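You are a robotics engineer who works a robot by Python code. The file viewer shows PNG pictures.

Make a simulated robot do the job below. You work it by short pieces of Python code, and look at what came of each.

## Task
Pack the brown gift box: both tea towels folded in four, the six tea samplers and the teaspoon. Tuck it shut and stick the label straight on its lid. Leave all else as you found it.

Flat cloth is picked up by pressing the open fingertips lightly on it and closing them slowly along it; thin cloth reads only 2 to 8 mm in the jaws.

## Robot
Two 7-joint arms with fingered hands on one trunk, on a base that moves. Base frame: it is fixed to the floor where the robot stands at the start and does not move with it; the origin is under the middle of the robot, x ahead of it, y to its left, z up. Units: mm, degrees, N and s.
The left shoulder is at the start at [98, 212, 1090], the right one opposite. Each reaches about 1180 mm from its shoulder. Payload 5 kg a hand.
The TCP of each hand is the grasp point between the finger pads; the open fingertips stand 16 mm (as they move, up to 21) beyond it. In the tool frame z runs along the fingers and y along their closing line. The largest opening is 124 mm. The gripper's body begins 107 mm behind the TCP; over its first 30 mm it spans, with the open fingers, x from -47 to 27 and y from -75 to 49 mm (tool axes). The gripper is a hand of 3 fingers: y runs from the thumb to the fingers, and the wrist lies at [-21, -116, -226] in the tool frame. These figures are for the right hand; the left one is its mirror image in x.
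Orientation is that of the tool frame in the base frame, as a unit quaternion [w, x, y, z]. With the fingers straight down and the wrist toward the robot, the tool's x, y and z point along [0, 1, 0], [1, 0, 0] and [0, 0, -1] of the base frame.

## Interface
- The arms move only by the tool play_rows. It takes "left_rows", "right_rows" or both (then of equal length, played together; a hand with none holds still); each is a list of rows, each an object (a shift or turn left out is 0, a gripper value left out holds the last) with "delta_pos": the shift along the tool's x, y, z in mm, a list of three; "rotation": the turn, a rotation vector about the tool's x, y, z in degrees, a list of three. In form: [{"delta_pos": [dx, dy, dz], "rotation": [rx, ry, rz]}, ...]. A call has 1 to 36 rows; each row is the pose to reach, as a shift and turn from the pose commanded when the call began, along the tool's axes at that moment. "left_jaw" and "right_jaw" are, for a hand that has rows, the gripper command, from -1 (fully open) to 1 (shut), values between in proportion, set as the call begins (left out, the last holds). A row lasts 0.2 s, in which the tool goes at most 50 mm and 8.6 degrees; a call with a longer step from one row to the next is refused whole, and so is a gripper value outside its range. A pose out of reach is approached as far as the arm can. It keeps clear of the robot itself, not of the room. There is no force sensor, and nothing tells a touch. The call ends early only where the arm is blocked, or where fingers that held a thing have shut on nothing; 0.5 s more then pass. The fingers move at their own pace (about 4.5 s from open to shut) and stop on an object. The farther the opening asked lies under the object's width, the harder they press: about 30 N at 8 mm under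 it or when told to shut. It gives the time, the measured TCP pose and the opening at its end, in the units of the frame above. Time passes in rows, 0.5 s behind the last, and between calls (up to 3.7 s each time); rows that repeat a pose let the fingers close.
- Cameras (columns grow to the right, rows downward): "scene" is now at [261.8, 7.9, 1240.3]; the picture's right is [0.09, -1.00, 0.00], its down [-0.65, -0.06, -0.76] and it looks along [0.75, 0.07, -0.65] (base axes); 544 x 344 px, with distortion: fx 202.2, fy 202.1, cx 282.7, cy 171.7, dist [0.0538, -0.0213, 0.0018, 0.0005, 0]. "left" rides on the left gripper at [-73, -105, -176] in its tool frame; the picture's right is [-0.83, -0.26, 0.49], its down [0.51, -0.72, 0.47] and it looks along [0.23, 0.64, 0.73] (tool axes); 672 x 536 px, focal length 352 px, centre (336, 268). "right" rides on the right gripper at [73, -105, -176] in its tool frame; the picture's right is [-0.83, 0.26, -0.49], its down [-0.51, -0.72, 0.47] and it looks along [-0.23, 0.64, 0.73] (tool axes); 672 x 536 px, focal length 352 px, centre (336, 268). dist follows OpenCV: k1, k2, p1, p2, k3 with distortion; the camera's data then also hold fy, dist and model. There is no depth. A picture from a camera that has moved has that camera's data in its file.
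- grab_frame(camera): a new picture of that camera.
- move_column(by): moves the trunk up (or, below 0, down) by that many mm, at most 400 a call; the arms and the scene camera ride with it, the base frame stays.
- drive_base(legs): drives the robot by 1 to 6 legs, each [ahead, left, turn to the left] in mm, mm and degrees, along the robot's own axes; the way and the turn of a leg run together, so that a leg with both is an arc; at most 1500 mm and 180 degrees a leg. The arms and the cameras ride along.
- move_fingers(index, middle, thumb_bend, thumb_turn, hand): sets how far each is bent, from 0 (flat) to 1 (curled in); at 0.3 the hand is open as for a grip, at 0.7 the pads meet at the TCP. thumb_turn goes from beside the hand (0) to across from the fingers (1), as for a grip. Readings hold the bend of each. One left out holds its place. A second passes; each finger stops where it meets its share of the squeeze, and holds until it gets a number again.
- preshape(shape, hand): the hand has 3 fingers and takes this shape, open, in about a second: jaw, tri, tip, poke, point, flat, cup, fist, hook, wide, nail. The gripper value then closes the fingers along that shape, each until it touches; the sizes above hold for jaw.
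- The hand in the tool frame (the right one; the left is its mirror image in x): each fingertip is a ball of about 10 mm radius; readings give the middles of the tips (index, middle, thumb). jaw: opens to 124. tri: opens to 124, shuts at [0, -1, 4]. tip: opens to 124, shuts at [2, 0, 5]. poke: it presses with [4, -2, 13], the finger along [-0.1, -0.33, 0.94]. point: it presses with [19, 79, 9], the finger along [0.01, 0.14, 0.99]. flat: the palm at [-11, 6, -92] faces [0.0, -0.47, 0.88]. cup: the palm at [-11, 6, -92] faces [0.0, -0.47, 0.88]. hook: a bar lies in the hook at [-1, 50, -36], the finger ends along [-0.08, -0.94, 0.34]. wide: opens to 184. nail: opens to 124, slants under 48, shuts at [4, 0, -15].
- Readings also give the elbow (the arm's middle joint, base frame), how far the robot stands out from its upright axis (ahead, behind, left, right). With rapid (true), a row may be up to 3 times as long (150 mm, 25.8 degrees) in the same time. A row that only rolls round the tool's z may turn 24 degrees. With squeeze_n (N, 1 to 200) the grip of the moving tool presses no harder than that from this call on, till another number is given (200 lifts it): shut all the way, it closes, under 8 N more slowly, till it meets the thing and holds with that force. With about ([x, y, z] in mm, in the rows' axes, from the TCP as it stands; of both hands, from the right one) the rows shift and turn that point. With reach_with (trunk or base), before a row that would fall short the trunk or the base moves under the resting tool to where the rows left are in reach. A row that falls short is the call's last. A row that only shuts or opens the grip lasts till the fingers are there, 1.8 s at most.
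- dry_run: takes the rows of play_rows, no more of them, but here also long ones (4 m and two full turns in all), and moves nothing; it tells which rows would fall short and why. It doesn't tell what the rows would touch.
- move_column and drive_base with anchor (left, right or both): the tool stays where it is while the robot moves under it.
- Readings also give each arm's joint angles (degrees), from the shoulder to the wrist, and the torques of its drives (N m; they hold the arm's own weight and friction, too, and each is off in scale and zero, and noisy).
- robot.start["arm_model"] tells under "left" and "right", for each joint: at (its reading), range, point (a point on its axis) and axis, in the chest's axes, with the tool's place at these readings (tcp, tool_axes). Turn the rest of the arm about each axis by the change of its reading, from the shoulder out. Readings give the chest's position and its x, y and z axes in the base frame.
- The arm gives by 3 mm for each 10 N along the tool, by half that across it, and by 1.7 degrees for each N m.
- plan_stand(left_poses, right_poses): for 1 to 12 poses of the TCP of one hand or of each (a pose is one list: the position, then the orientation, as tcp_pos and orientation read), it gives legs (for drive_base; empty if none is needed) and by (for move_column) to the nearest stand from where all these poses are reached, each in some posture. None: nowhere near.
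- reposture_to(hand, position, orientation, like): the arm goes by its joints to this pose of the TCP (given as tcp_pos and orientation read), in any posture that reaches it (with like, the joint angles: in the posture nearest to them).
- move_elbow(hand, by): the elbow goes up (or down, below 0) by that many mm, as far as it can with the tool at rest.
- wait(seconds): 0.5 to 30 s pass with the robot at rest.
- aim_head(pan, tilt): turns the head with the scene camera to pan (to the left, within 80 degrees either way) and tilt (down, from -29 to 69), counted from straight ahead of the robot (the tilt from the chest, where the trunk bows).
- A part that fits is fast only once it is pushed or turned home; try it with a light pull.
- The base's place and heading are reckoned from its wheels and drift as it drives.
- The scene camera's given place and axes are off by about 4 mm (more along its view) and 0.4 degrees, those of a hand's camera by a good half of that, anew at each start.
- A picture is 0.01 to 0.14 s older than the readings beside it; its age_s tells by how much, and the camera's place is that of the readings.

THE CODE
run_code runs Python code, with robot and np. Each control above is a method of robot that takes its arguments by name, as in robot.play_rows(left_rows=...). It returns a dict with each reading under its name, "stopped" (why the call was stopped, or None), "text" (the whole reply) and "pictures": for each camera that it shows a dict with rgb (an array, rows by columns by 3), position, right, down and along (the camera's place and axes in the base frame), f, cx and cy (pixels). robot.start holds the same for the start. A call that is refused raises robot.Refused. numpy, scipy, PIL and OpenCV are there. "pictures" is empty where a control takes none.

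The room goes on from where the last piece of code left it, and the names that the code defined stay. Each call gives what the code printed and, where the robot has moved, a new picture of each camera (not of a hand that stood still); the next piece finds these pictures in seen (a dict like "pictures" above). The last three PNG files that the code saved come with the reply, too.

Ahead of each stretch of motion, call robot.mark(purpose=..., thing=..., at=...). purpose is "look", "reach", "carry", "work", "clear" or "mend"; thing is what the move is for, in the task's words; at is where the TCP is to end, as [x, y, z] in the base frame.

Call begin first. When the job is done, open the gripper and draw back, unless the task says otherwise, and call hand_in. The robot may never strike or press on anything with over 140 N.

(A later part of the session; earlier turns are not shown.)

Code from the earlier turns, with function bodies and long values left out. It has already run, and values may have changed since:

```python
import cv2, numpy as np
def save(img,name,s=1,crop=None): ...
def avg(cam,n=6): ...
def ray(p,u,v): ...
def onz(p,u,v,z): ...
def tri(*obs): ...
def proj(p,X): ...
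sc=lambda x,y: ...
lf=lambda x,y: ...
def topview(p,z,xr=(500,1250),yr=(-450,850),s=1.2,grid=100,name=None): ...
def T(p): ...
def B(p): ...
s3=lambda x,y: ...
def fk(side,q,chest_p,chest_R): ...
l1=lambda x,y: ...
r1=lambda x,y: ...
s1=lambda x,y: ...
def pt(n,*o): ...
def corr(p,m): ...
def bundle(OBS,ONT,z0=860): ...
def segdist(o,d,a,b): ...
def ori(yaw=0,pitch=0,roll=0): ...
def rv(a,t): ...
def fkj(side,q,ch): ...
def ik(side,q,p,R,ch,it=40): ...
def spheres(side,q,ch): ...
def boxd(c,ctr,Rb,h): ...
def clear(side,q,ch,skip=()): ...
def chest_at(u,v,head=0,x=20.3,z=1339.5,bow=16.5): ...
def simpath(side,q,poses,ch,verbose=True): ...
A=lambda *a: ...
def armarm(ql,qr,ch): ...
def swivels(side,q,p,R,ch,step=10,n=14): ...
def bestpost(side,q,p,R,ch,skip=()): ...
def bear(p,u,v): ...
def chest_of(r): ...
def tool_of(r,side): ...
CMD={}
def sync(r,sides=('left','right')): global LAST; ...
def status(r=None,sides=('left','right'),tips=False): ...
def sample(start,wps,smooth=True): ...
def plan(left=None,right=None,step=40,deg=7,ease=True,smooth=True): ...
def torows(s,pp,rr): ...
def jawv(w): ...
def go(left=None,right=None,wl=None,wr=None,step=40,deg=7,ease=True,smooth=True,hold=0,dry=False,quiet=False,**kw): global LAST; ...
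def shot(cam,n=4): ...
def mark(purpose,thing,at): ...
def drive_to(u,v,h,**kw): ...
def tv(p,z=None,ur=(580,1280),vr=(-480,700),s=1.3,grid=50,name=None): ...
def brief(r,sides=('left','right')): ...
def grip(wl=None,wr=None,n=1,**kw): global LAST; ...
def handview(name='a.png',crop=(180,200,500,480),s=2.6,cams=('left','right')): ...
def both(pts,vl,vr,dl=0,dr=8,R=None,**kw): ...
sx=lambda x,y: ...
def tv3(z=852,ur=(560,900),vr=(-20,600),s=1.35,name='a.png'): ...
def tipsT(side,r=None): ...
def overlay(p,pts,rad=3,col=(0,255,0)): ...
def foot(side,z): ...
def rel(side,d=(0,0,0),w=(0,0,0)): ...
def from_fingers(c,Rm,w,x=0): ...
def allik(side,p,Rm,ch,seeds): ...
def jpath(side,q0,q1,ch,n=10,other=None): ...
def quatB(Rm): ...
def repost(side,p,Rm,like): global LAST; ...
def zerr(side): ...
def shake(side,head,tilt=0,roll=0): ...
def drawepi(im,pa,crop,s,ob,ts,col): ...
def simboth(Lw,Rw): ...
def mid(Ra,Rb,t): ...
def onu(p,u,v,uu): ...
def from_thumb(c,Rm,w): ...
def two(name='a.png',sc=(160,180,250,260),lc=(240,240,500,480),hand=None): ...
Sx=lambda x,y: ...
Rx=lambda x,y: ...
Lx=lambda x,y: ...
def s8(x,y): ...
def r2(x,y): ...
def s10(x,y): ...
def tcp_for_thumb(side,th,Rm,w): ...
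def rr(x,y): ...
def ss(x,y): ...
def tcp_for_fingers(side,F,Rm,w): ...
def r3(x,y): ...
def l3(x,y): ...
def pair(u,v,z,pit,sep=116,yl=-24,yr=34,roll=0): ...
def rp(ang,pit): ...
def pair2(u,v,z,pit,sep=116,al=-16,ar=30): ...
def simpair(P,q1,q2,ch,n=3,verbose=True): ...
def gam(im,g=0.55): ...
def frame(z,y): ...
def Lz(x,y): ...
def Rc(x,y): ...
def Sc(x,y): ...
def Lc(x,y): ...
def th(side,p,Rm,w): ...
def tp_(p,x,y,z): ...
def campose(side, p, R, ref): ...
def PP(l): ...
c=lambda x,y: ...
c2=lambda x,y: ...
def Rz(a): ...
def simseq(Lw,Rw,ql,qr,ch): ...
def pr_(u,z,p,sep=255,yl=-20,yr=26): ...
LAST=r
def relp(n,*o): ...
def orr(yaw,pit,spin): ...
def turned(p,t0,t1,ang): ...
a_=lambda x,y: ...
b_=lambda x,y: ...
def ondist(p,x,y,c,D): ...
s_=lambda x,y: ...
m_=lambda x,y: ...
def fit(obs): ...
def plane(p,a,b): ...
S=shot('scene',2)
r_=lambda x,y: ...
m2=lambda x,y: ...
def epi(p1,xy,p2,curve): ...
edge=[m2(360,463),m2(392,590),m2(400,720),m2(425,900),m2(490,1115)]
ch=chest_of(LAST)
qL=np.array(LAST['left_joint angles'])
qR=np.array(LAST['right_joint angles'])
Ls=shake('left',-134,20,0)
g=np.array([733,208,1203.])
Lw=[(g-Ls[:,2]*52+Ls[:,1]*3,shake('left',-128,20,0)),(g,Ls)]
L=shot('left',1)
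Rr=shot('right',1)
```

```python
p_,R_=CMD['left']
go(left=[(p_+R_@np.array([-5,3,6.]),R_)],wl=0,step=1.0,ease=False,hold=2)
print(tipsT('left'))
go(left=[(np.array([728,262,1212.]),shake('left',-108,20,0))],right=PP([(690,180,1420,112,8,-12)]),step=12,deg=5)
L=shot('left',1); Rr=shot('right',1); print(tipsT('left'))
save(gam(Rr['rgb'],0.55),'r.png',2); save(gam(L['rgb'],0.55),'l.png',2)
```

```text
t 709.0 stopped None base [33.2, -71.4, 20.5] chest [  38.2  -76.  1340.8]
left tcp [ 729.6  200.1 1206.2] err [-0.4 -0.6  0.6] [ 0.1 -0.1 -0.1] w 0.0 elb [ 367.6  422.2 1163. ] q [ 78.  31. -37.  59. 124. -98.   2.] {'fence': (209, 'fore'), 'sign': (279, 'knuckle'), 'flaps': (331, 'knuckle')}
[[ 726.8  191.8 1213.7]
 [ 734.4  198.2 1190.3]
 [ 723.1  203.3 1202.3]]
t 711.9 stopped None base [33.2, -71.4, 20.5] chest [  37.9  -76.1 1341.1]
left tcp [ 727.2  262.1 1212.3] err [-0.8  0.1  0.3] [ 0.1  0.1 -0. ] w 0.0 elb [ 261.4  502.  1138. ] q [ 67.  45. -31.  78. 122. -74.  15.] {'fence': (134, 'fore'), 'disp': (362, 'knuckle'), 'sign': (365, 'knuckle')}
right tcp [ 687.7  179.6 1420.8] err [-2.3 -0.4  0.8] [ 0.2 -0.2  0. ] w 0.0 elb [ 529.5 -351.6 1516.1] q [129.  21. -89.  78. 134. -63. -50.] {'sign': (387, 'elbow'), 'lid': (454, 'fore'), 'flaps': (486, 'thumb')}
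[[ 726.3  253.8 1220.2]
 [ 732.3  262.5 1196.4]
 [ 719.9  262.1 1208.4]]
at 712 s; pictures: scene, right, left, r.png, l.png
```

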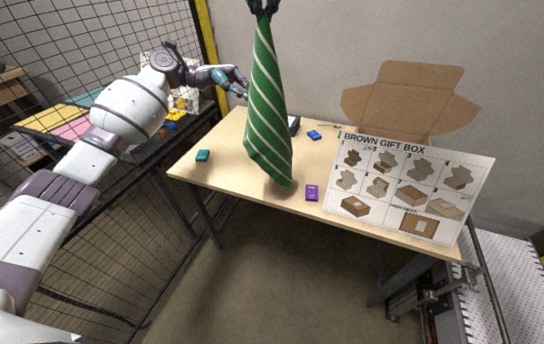

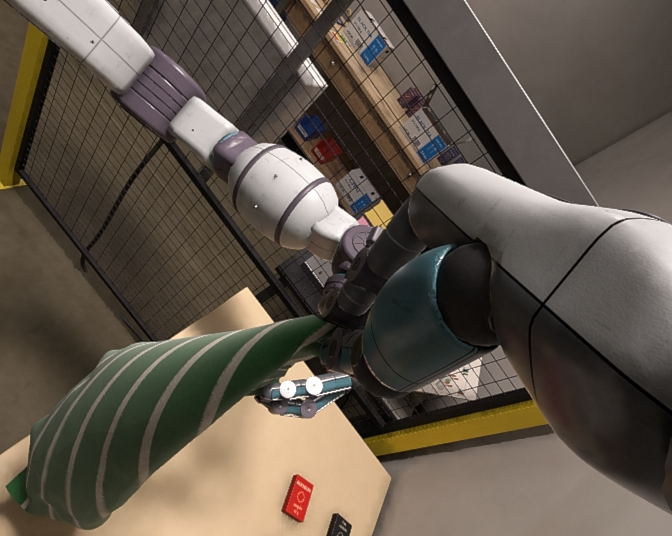

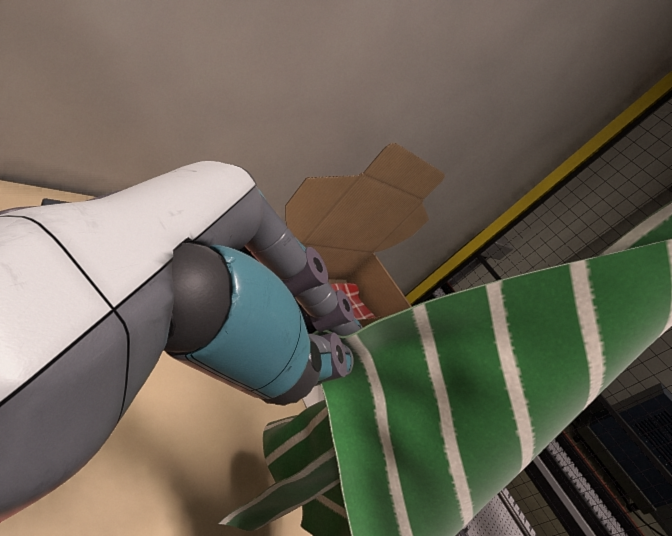

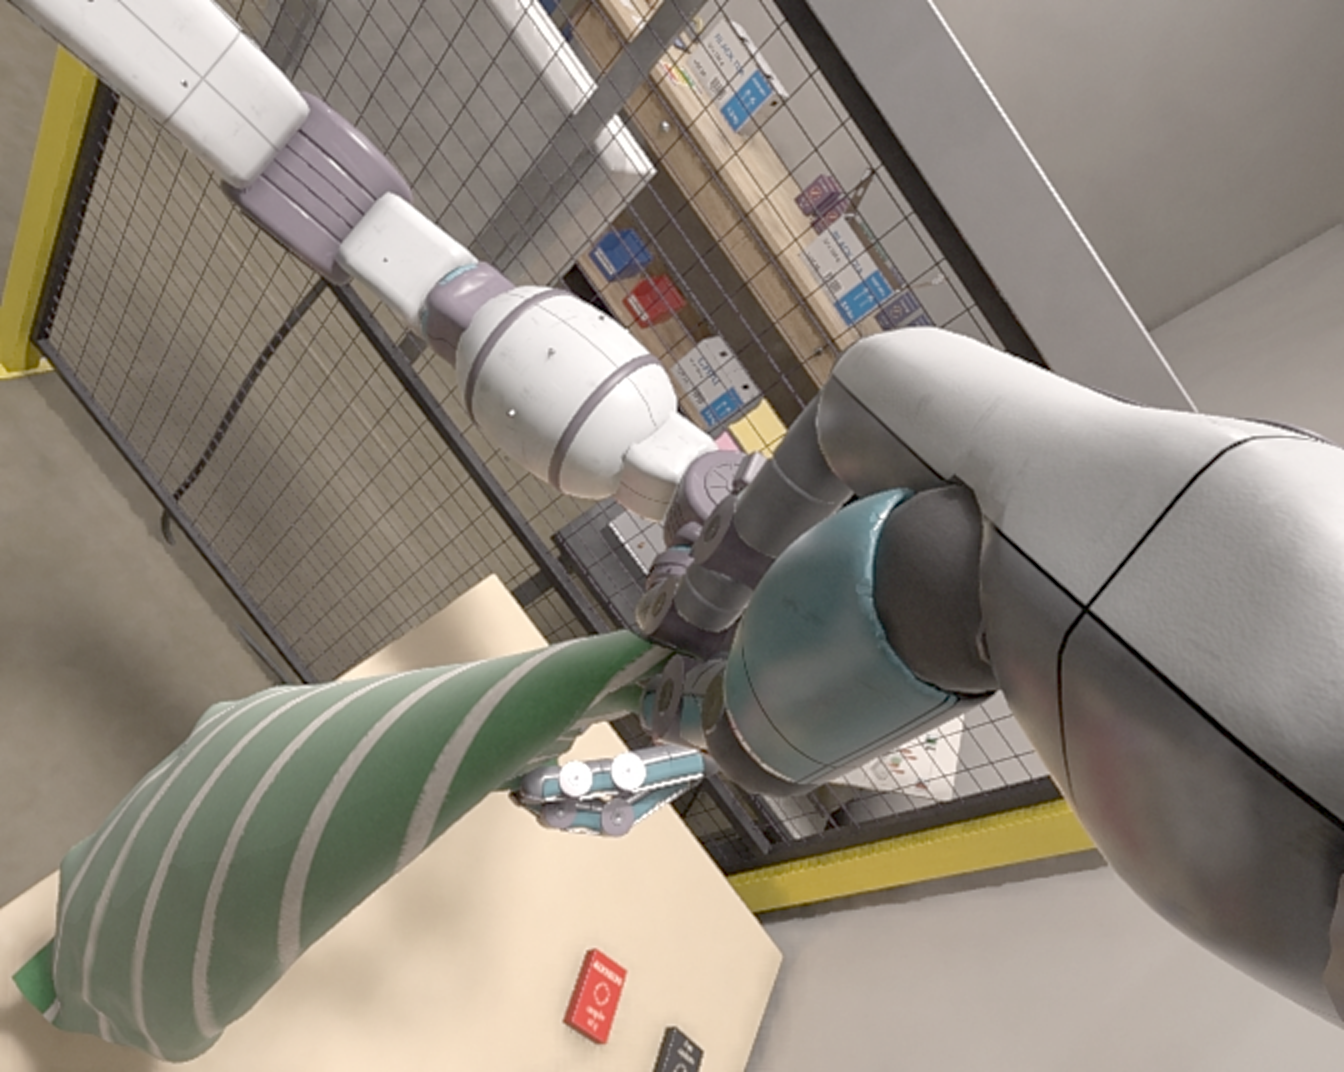

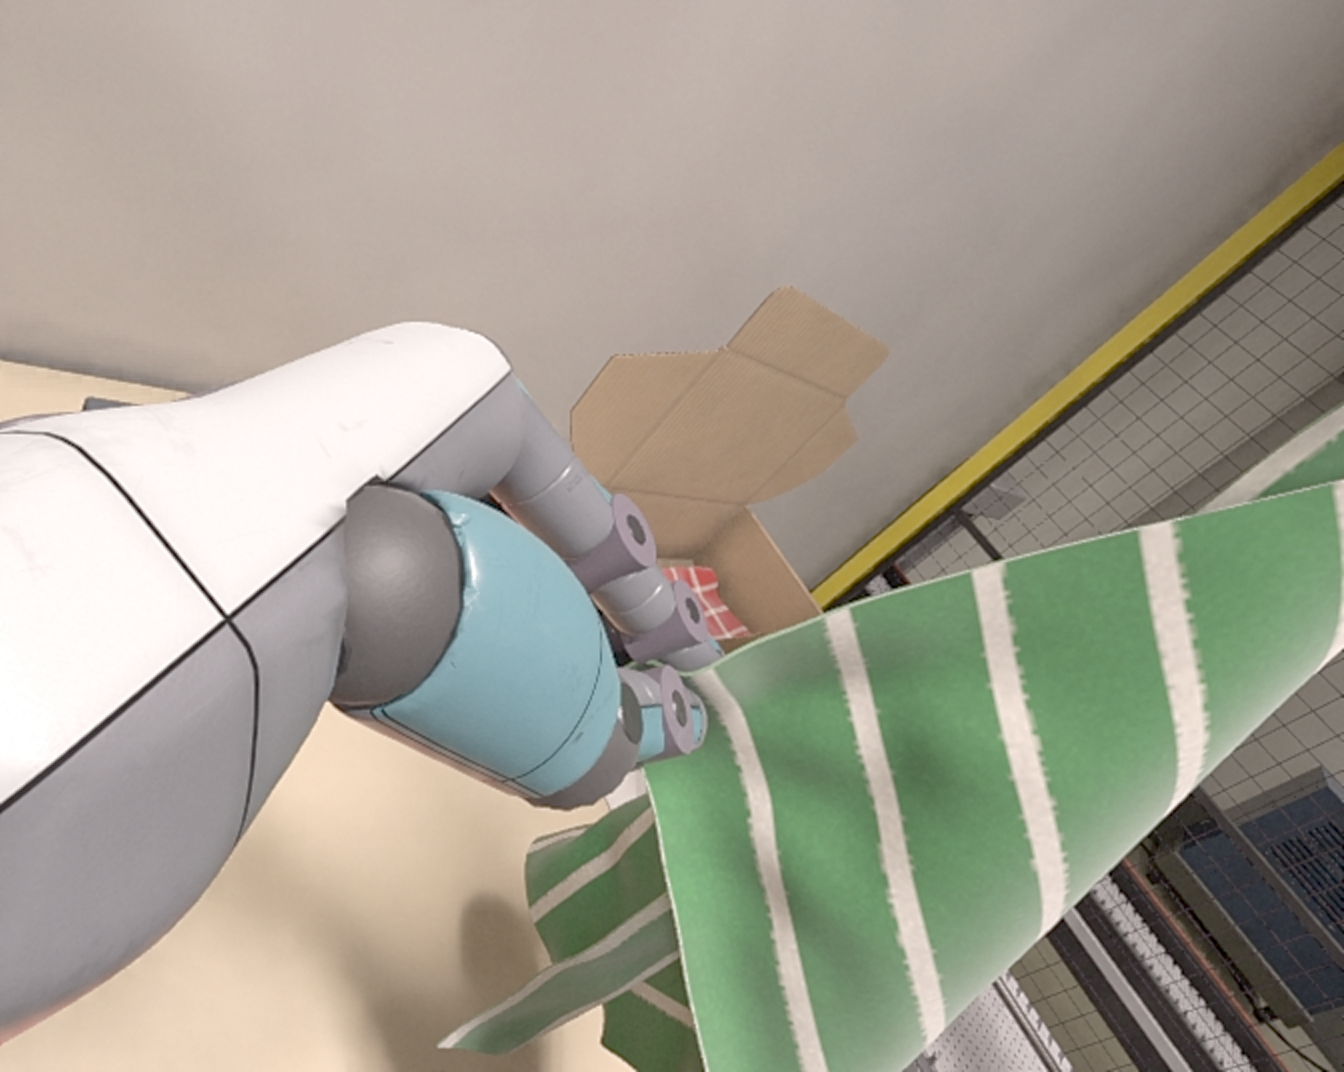

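```python
status(LAST)
ps=shot('scene',1); pl=shot('left',1); pr=shot('right',1)
save(ps['rgb'],'s.png',2); save(pl['rgb'],'l.png',1); save(pr['rgb'],'r.png',1)
```

```text
t 711.9 stopped None base [33.2, -71.4, 20.5] chest [  37.9  -76.1 1341.1]
left tcp [ 727.2  262.1 1212.3] err [-0.8  0.1  0.3] [ 0.1  0.1 -0. ] w 0.0 elb [ 261.4  502.  1138. ] q [ 67.  45. -31.  78. 122. -74.  15.] {'fence': (134, 'fore'), 'disp': (362, 'knuckle'), 'sign': (365, 'knuckle')}
right tcp [ 687.7  179.6 1420.8] err [-2.3 -0.4  0.8] [ 0.2 -0.2  0. ] w 0.0 elb [ 529.5 -351.6 1516.1] q [129.  21. -89.  78. 134. -63. -50.] {'sign': (387, 'elbow'), 'lid': (454, 'fore'), 'flaps': (486, 'thumb')}
at 714 s; pictures: s.png, l.png, r.png
```

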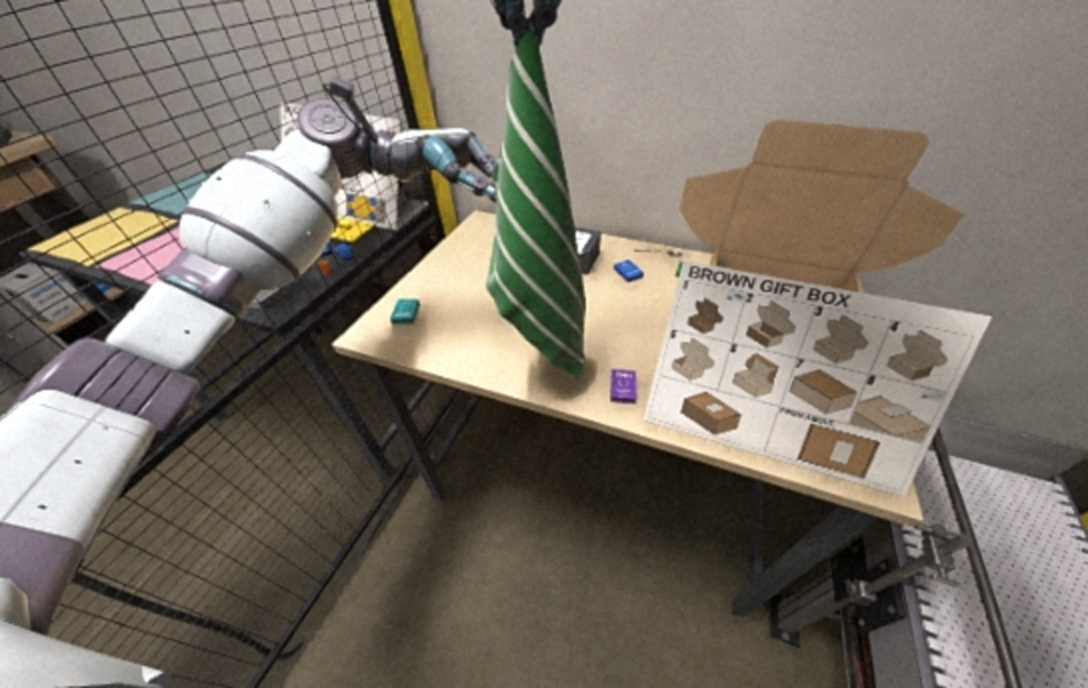

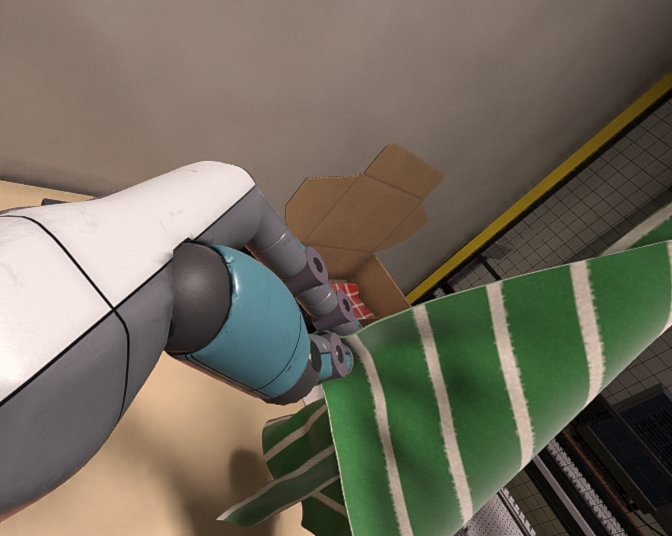

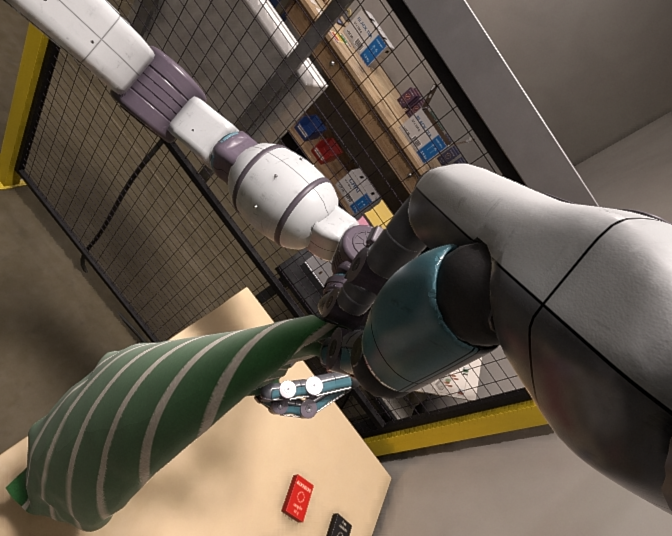

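```python
L0,RL0=CMD['left']; R0,RR0=CMD['right']
Le,RLe=A(690,356,1350),ori(-22,32,-12); Re,RRe=A(690,112,1350),ori(22,32,12)
print(L0,R0,np.linalg.norm(L0-R0))
Lw=[];Rw=[]
for t,dd in ((1/3,228),(2/3,237),(1,246)):
    l_=L0+(Le-L0)*t; r_=R0+(Re-R0)*t
    m_=(l_+r_)/2; d=(l_-r_)/np.linalg.norm(l_-r_)
    Lw.append((m_+d*dd/2,mid(RL0,RLe,t))); Rw.append((m_-d*dd/2,mid(RR0,RRe,t)))
qL=np.array(LAST['left']['joints']) if 'left' in LAST and isinstance(LAST['left'],dict) and 'joints' in LAST['left'] else None
print([k for k in LAST.keys()])
```

```text
[ 728.  262. 1212.] [ 690.  180. 1420.] 226.78624296901256
['stopped', 'text', 't', 'left_tcp_pos', 'left_orientation', 'left_gripper_width', 'left_shape', 'left_bend', 'left_fingertips', 'left_joint angles', 'left_joint torques', 'left_elbow', 'right_tcp_pos', 'right_orientation', 'right_gripper_width', 'right_shape', 'right_bend', 'right_fingertips', 'right_joint angles', 'right_joint torques', 'right_elbow', "left joints allow a turn about the tool's z of", "right joints allow a turn about the tool's z of", 'trunk travel left (down, up)', 'robot x, y, heading', 'stands out', 'chest position', 'chest axes', 'head pan, tilt', 'pictures']
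at 714 s; pictures: none, as the robot has not moved
```

```python
qL=np.array(LAST['left_joint angles']); qR=np.array(LAST['right_joint angles']); ch=chest_of(LAST)
q1,q2=simpair(list(zip(Lw,Rw)),qL,qR,ch,n=5)
print(Lw[0][0],Rw[0][0],Lw[1][0],Rw[1][0])
```

```text
[ 703.  225. 1327.] err 0 gap 236 L [ 69  51 -29  85 113 -69   7] R [ 137   32 -101   97  121  -36  -17] {}
[ 696.  230. 1339.] err 0 gap 237 L [ 70  57 -26  94 105 -64   1] R [ 153   33 -124  113   63  -19   67] {}
[ 690.  234. 1350.] err 0 gap 237 L [ 70  63 -24 103  95 -57  -3] R [ 141   34 -110  121   40  -54  103] {'fence': (58, 'lelbow')}
[ 717.4  304.5 1246.6] [ 687.9  146.2 1408. ] [ 703.7  340.8 1298.1] [ 688.9  118.6 1379.2]
at 714 s; pictures: none, as the robot has not moved
```

```python
mark('work','green tea towel',A(690,234,1350))
r=go(left=Lw,right=Rw,step=30,deg=7)
ps=shot('scene',1); save(ps['rgb'],'s.png',2)
```

```text
t 718.3 stopped None base [33.2, -71.4, 20.5] chest [  39.3  -75.9 1339.3]
left tcp [ 690.   356.7 1349.8] err [-0.  -0.3 -0.2] [-0.4  0.2  0.2] w 0.0 elb [ 159.4  583.  1224.1] q [ 70.  63. -24. 103.  95. -56.  -2.] {'fence': (57, 'elbow'), 'sign': (514, 'knuckle'), 'flaps': (578, 'knuckle')}
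right tcp [ 689.1  110.3 1349.8] err [-0.9 -0.7 -0.2] [ 0.1  0.1 -0.1] w 0.0 elb [ 475.9 -465.1 1555. ] q [ 141.   34. -109.  122.   40.  -54.  103.] {'sign': (316, 'thumb'), 'lid': (439, 'knuckle'), 'flaps': (447, 'knuckle')}
at 719 s; pictures: scene, right, left, s.png
```

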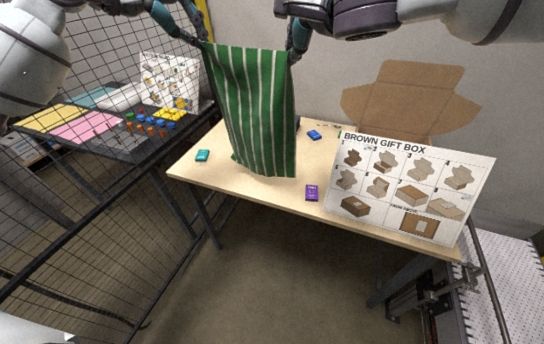

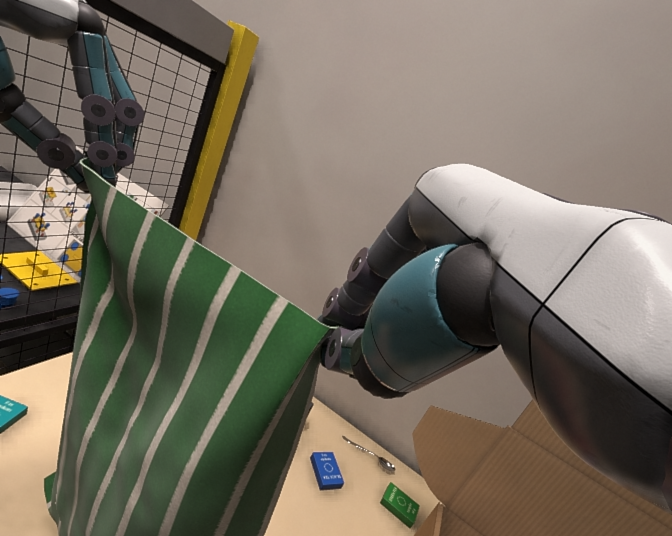

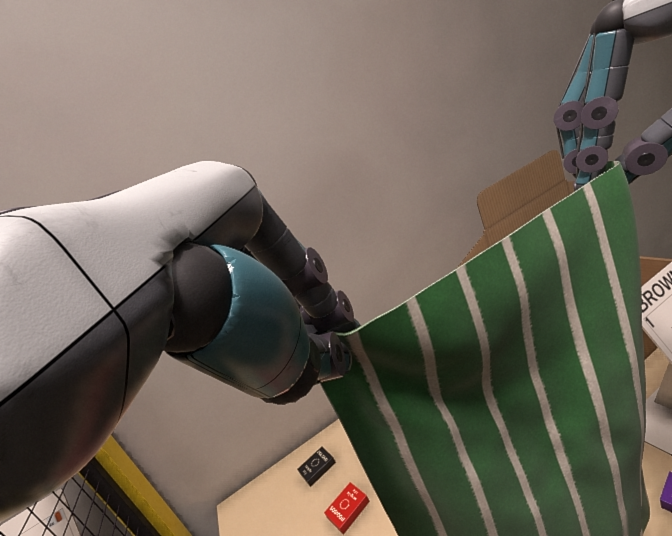

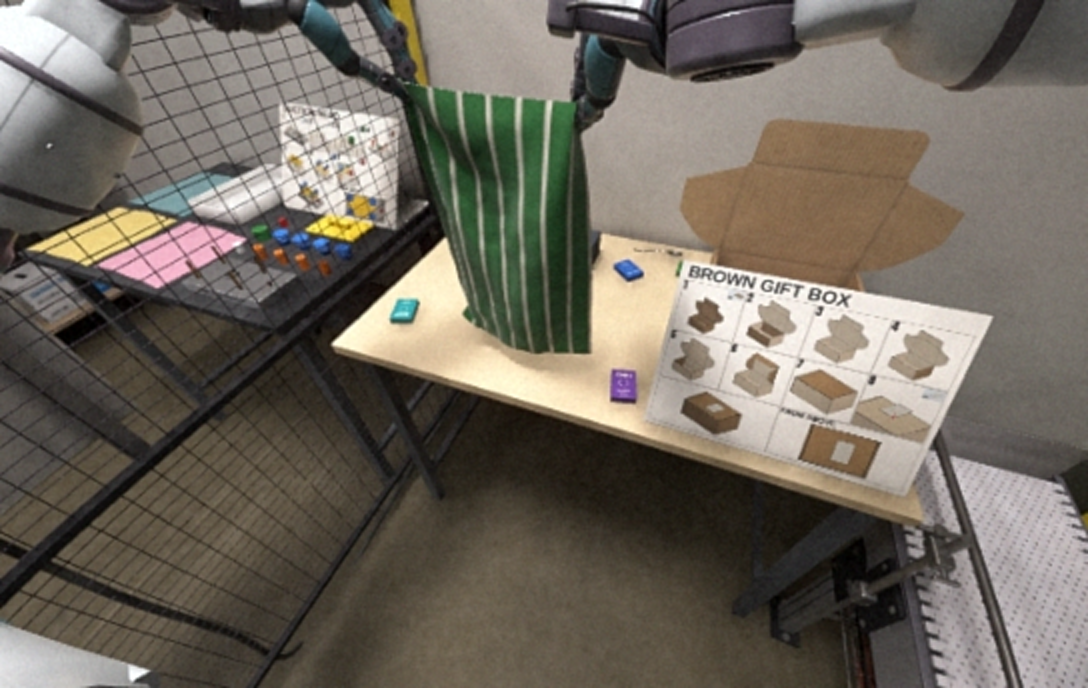

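```python
pl=shot('left',3); pr=shot('right',3); ps=shot('scene',4)
save(gam(pr['rgb'],0.7),'r.png',3,(200,250,480,536)); save(gam(pl['rgb'],0.7),'l.png',4,(500,100,672,330)); save(gam(ps['rgb'],0.8),'s.png',5,(180,10,330,190))
```

```text
at 720 s; pictures: r.png, l.png, s.png
```

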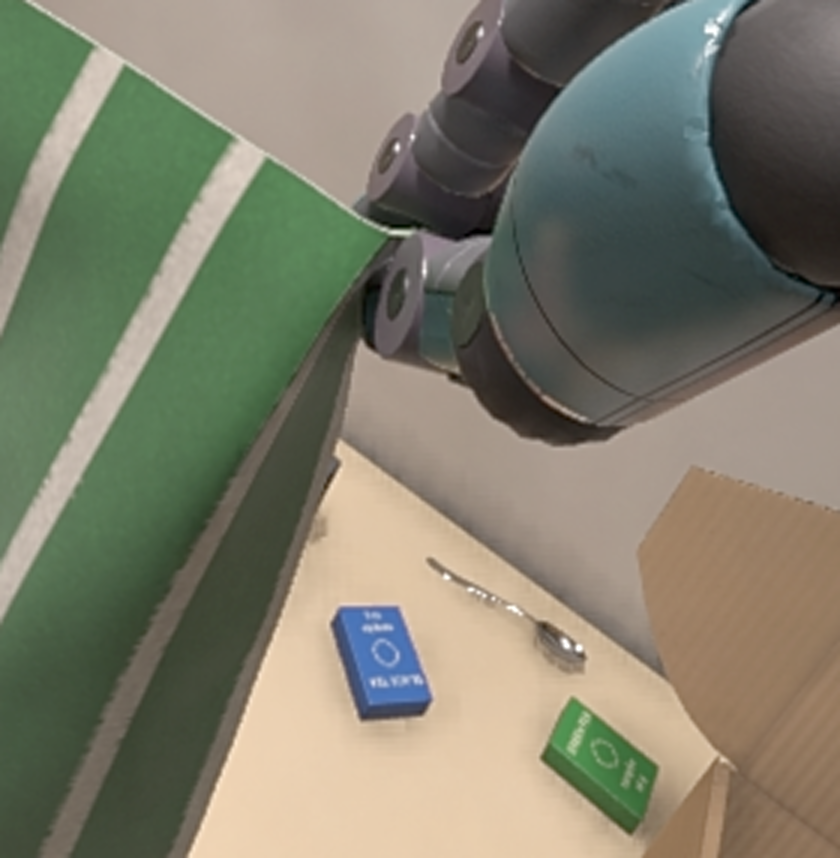

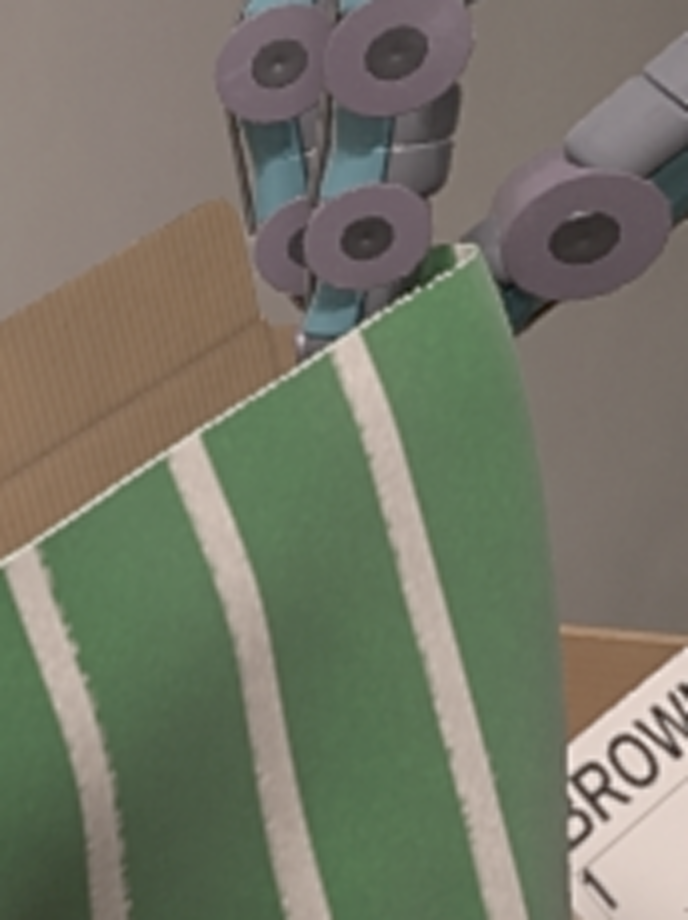

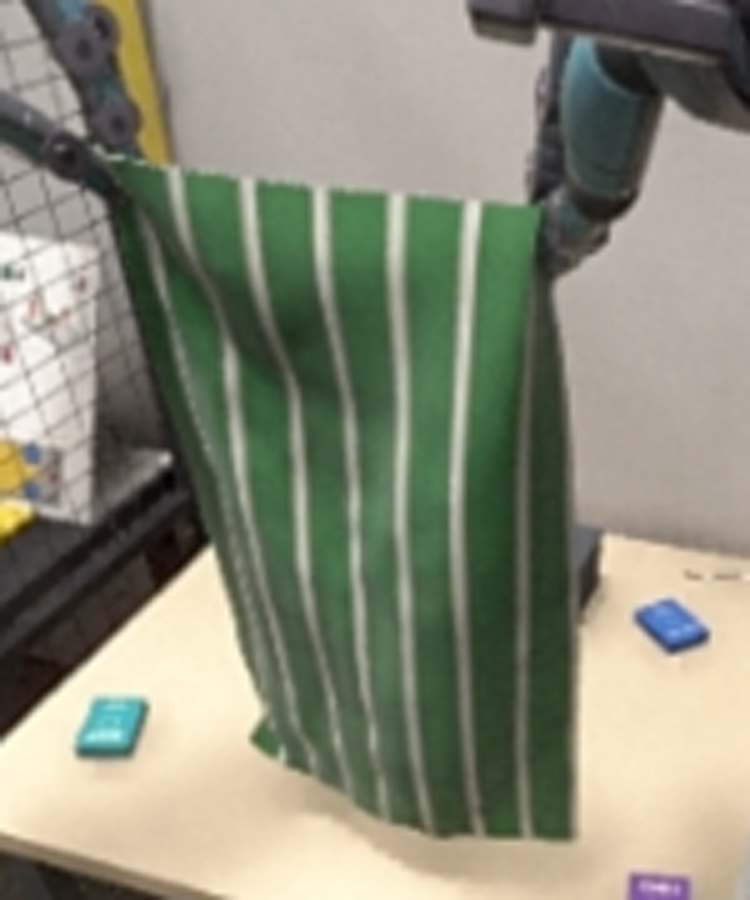

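```python
qL=np.array(LAST['left_joint angles']); qR=np.array(LAST['right_joint angles']); ch=chest_of(LAST)
vc=230
P1=[pair(630,vc,1325,30,248,-21,24,-8),pair(585,vc,1280,22,250,-20,26,-3),pair(600,vc,1225,12,250,-20,26),pair(720,vc,1165,-5,250,-20,26),pair(830,vc,1110,-14,250,-20,26),pair(875,vc,1065,-14,250,-20,26)]
q1,q2=simpair(P1,qL,qR,ch,n=4)
```

```text
[ 630.  230. 1325.] err 0 gap 231 L [ 62  73 -21 114  93 -51   3] R [ 142   33 -110  129   42  -61  105] {'fence': (35, 'lelbow')}
[ 585.  230. 1280.] err 0 gap 205 L [ 58  80 -22 121  88 -52   9] R [ 144   29 -111  131   50  -65  103] {'fence': (27, 'lelbow')}
[ 600.  230. 1225.] err 0 gap 166 L [ 64  73 -28 119  80 -65  11] R [ 141   26 -113  126   59  -62   96] {'fence': (29, 'lelbow')}
[ 720.  230. 1165.] err 0 gap 125 L [ 79  51 -41  95  72 -85   3] R [ 134   22 -117  101   82  -54   67] {'fence': (50, 'lelbow')}
[ 830.  230. 1110.] err 0 gap 100 L [ 87  36 -49  68  66 -87  -7] R [ 124   15 -116   75   96  -57   42] {}
[ 875.  230. 1065.] err 0 gap 100 L [ 88  30 -50  56  64 -82 -13] R [ 118   12 -116   65   97  -55   36] {}
at 720 s; pictures: none, as the robot has not moved
```

```python
vc=225
P1=[pair(635,vc,1322,36,248,-14,24,-8),pair(590,vc,1280,34,250,-6,26,-3),pair(600,vc,1225,24,250,-6,26),pair(720,vc,1165,0,250,-14,26),pair(830,vc,1110,-14,250,-20,26),pair(875,vc,1065,-14,250,-20,26)]
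q1,q2=simpair(P1,qL,qR,ch,n=4)
```

```text
[ 635.  225. 1322.] err 0 gap 229 L [ 56  77 -20 120  81 -40  16] R [ 140   34 -110  131   32  -64  108] {'fence': (31, 'lelbow')}
[ 590.  225. 1280.] err 0 gap 175 L [ 46  88 -19 131  55 -37  46] R [ 139   30 -111  136   32  -72  110] {'fence': (25, 'lelbow')}
[ 600.  225. 1225.] err 0 gap 145 L [ 51  78 -22 129  58 -54  36] R [ 138   28 -114  132   40  -69  106] {'fence': (25, 'lelbow')}
[ 720.  225. 1165.] err 0 gap 125 L [ 75  52 -38 100  67 -81  11] R [ 135   23 -118  105   75  -52   73] {'fence': (44, 'lelbow')}
[ 830.  225. 1110.] err 0 gap 100 L [ 86  35 -48  69  65 -88  -7] R [ 124   16 -117   75   97  -56   42] {}
[ 875.  225. 1065.] err 0 gap 100 L [ 87  30 -49  57  63 -83 -12] R [ 119   13 -117   65   98  -55   36] {}
at 720 s; pictures: none, as the robot has not moved
```

```python
vc=225
P1=[pair(632,vc+3,1325,30,248,-22,24,-8),pair(588,vc,1282,22,250,-22,26,-3),pair(600,vc,1225,12,250,-22,26),pair(720,vc,1165,-5,250,-20,26),pair(830,vc,1110,-14,250,-20,26),pair(868,vc,1072,-14,250,-20,26)]
q1,q2=simpair(P1,qL,qR,ch,n=4)
mark('work','green tea towel',A(868,vc,1072))
r=go(left=[a for a,b in P1],right=[b for a,b in P1],step=25,deg=6)
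ps=shot('scene',3); save(ps['rgb'],'s.png',4,(160,60,380,240))
```

```text
[ 632.  228. 1325.] err 0 gap 231 L [ 62  72 -21 113  94 -51   2] R [ 142   33 -110  129   42  -61  104] {'fence': (36, 'lelbow')}
[ 588.  225. 1282.] err 0 gap 211 L [ 59  79 -23 120  90 -53   7] R [ 144   30 -111  131   50  -64  102] {'fence': (28, 'lelbow')}
[ 600.  225. 1225.] err 0 gap 171 L [ 64  72 -29 119  82 -65   8] R [ 142   27 -114  126   59  -62   96] {'fence': (30, 'lelbow')}
[ 720.  225. 1165.] err 0 gap 125 L [ 79  51 -42  96  72 -85   4] R [ 134   22 -117  101   82  -54   66] {'fence': (51, 'lelbow')}
[ 830.  225. 1110.] err 0 gap 100 L [ 87  36 -49  69  66 -87  -6] R [ 124   16 -116   75   96  -57   42] {}
[ 868.  225. 1072.] err 0 gap 100 L [ 88  31 -51  59  65 -83 -11] R [ 119   14 -116   67   97  -55   37] {}
t 724.3 stopped None base [33.2, -71.4, 20.5] chest [  38.   -76.2 1341.7]
left tcp [ 867.8  349.8 1073.4] err [-0.2 -0.2  1.4] [-0.   0.2 -0.1] w 0.0 elb [ 390.8  420.6 1221.1] q [ 87.  31. -50.  58.  64. -83. -12.] {'disp': (215, 'knuckle'), 'fence': (219, 'elbow'), 'flaps': (341, 'knuckle')}
right tcp [ 867.1   99.8 1071.7] err [-0.9 -0.2 -0.3] [ 0.  -0.  -0.1] w 0.0 elb [ 563.6 -289.3 1417.1] q [ 118.   14. -114.   67.   95.  -56.   37.] {'sign': (128, 'thumb'), 'flaps': (164, 'knuckle'), 'disp': (221, 'knuckle')}
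at 725 s; pictures: scene, right, left, s.png
```

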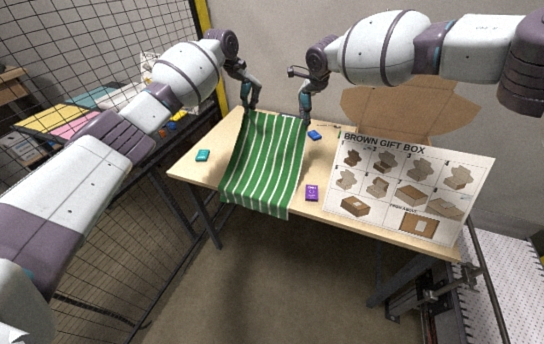

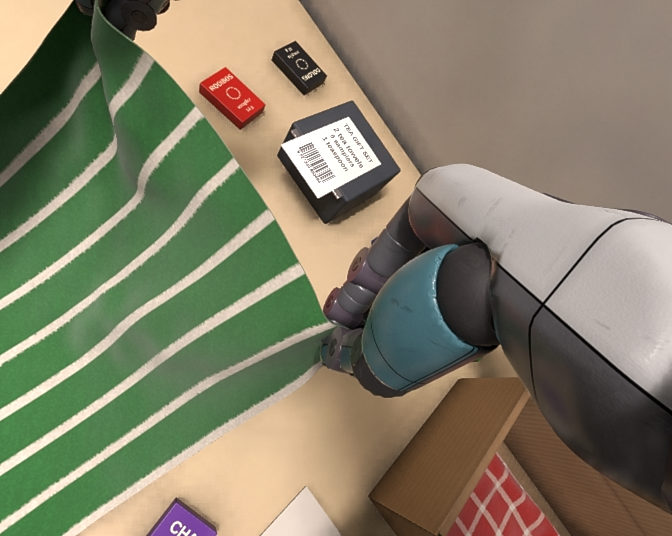

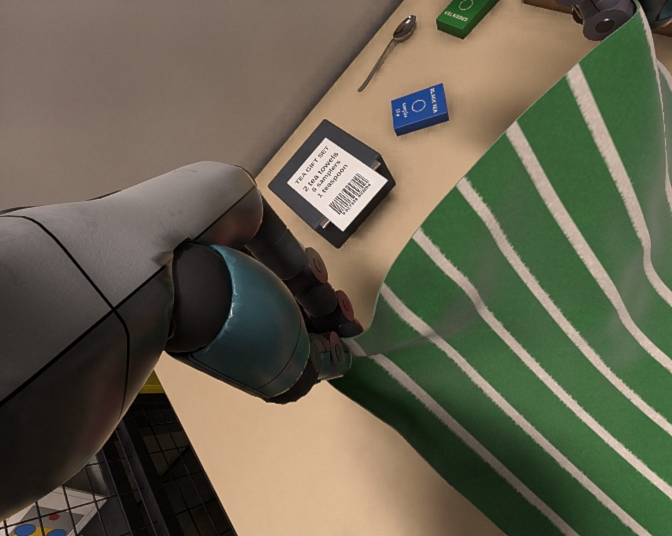

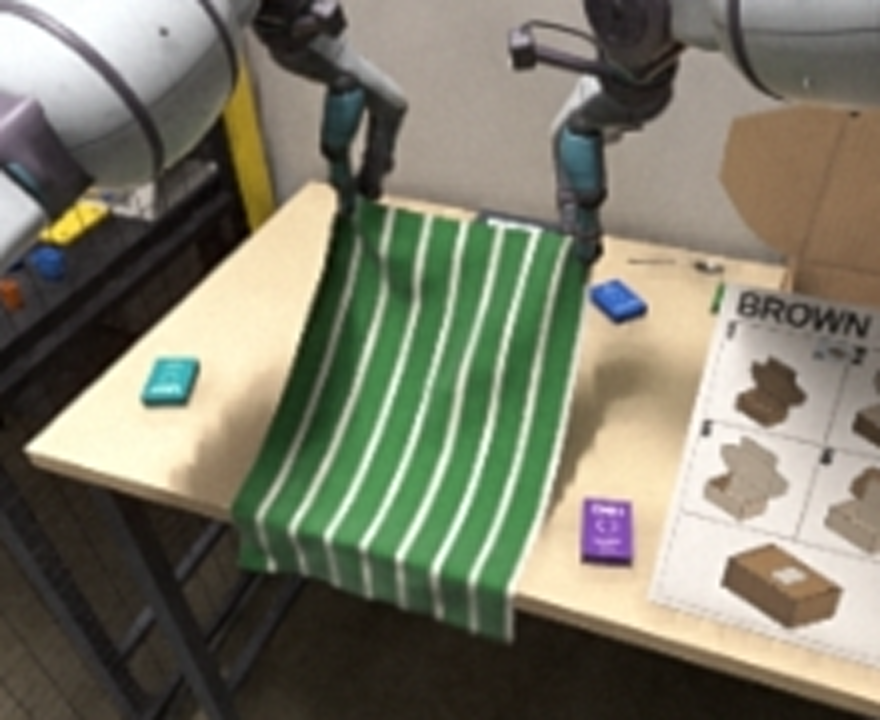

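```python
f=lambda x,y:(160+(x+0.5)/4-0.5,60+(y+0.5)/4-0.5)
for n,(x,y) in dict(Redge=(513,588),Ledge=(233,508),Rmid=(548,470),Lmid=(262,450)).items(): print(n,tp_(ps,*f(x,y),852))
for n,(x,y) in dict(Rhem=(513,641),Lhem=(240,569),mid=(370,597)).items(): print(n,onu(ps,*f(x,y),603))
pr=shot('right',2); pl=shot('left',2)
tv(pr,852,(580,1100),(-100,500),1.4,50,'r.png');
```

```text
Redge [608.  84. 852.]
Ledge [607. 392. 852.]
Rmid [769.  96. 852.]
Lmid [692. 408. 852.]
Rhem [603.   80.  766.4]
Lhem [603.  407.4 743.4]
mid [603.  242.3 766.8]
at 726 s; pictures: r.png
```

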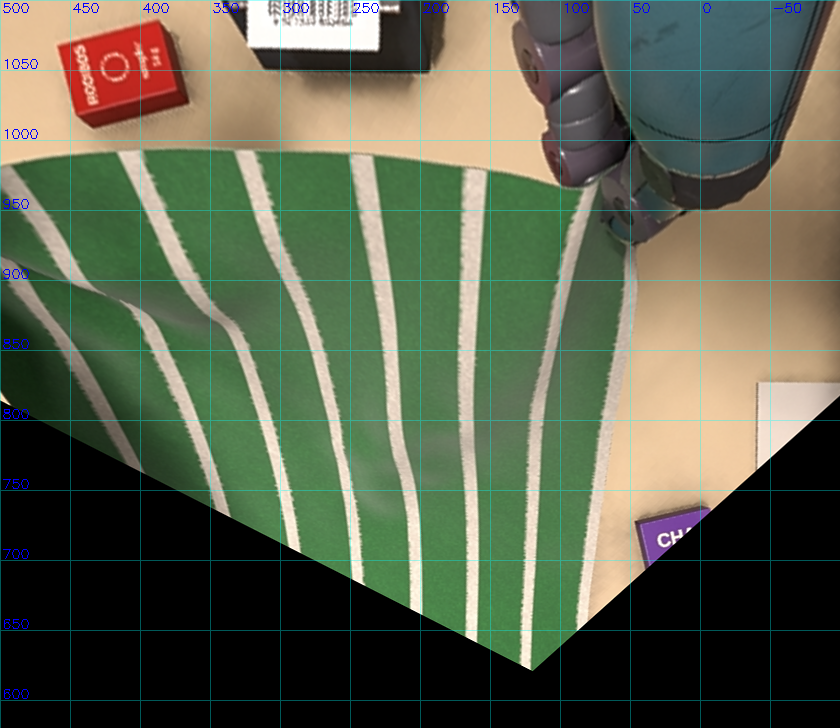

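```python
vc=229
P2=[pair(900,vc-2,1072,-13,250,-20,26),pair(930,vc,1066,-12,250,-20,26)]
qL=np.array(LAST['left_joint angles']); qR=np.array(LAST['right_joint angles']); ch=chest_of(LAST)
q1,q2=simpair(P2,qL,qR,ch,n=3)
r=go(left=[a for a,b in P2],right=[b for a,b in P2],step=16,deg=6)
ps=shot('scene',3); save(ps['rgb'],'s.png',4,(160,60,380,240))
```

```text
[ 900.  227. 1072.] err 0 gap 101 L [ 90  27 -50  50  64 -80 -16] R [ 116   12 -113   60   96  -56   32] {}
[ 930.  229. 1066.] err 0 gap 104 L [ 93  23 -50  39  64 -77 -21] R [ 114    9 -112   52   97  -56   27] {}
t 727.1 stopped None base [33.2, -71.4, 20.5] chest [  38.   -75.7 1341.1]
left tcp [ 929.7  353.8 1066.6] err [-0.3 -0.2  0.6] [-0.1  0.2  0.1] w 0.0 elb [ 437.   362.2 1250.8] q [ 93.  22. -50.  39.  63. -77. -21.] {'disp': (192, 'knuckle'), 'fence': (256, 'fore'), 'wall': (287, 'knuckle')}
right tcp [ 928.6  104.6 1065.6] err [-1.4  0.6 -0.4] [ 0.1 -0.2 -0.1] w 0.0 elb [ 567.3 -251.1 1385. ] q [ 114.    9. -112.   53.   97.  -56.   28.] {'flaps': (124, 'knuckle'), 'sign': (147, 'fore'), 'disp': (195, 'knuckle')}
at 728 s; pictures: scene, right, left, s.png
```

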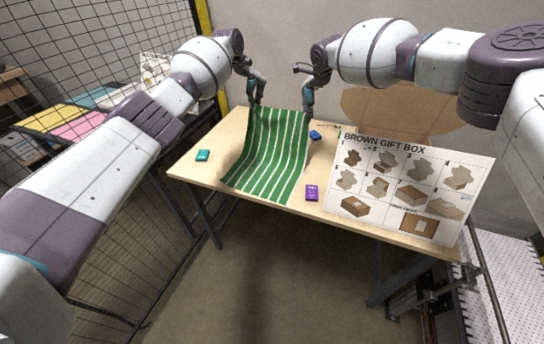

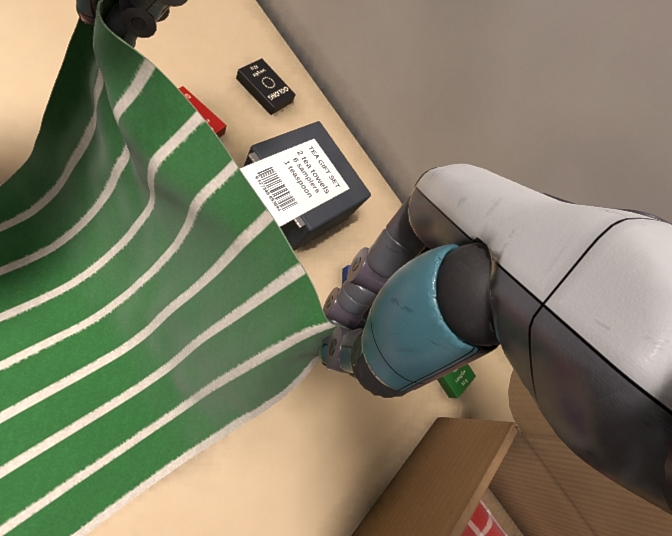

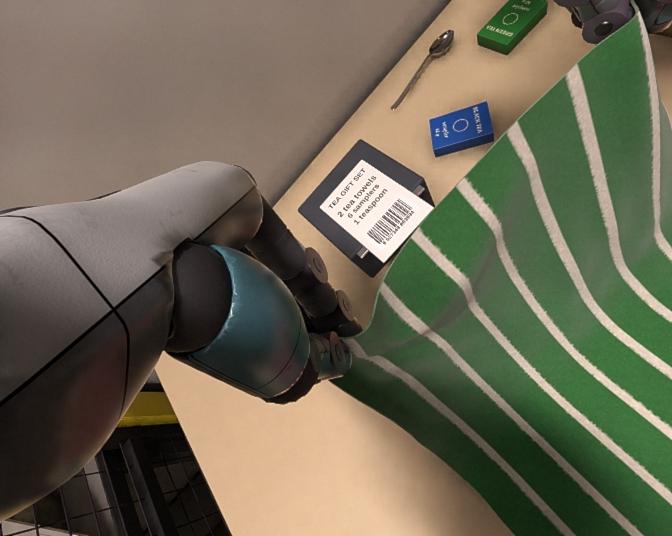

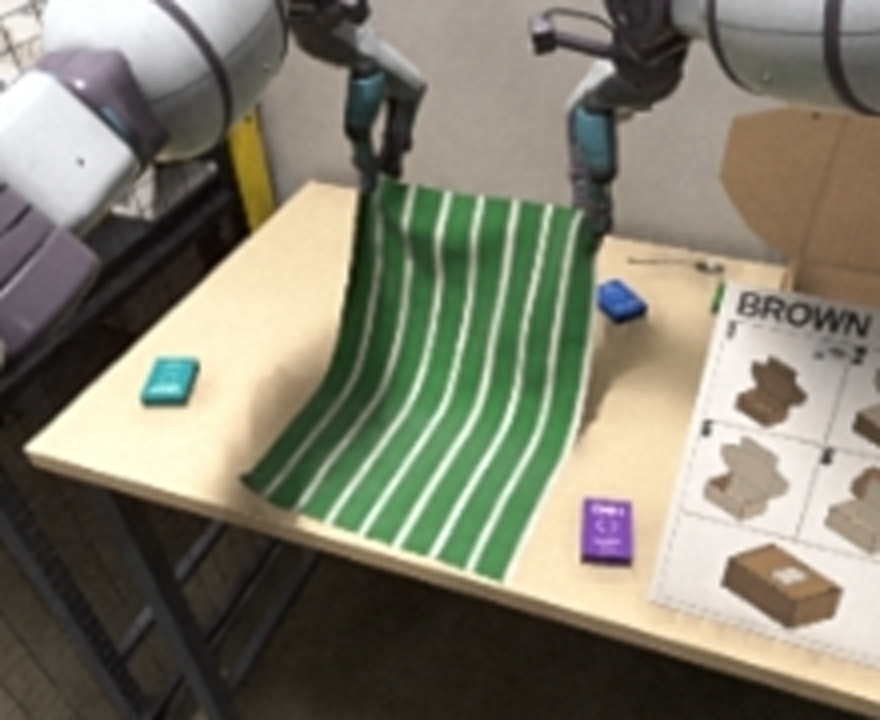

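```python
ps=shot('scene',8); save(gam(ps['rgb'],0.8),'s.png',10,(210,150,310,215))
for n,(x,y) in dict(Rc=(506,583),Lc=(241,479),m1=(362,535),m2=(300,510),Rside=(545,500),Rside2=(568,450)).items(): print(n,tp_(ps,*f(x,y),852))
tv(ps,852,(580,1000),(0,480),2,50,'t.png');
```

```text
Rc [612.  92. 852.]
Lc [646. 405. 852.]
m1 [619. 249. 852.]
m2 [628. 324. 852.]
Rside [726.  86. 852.]
Rside2 [806.  83. 852.]
at 728 s; pictures: s.png, t.png
```

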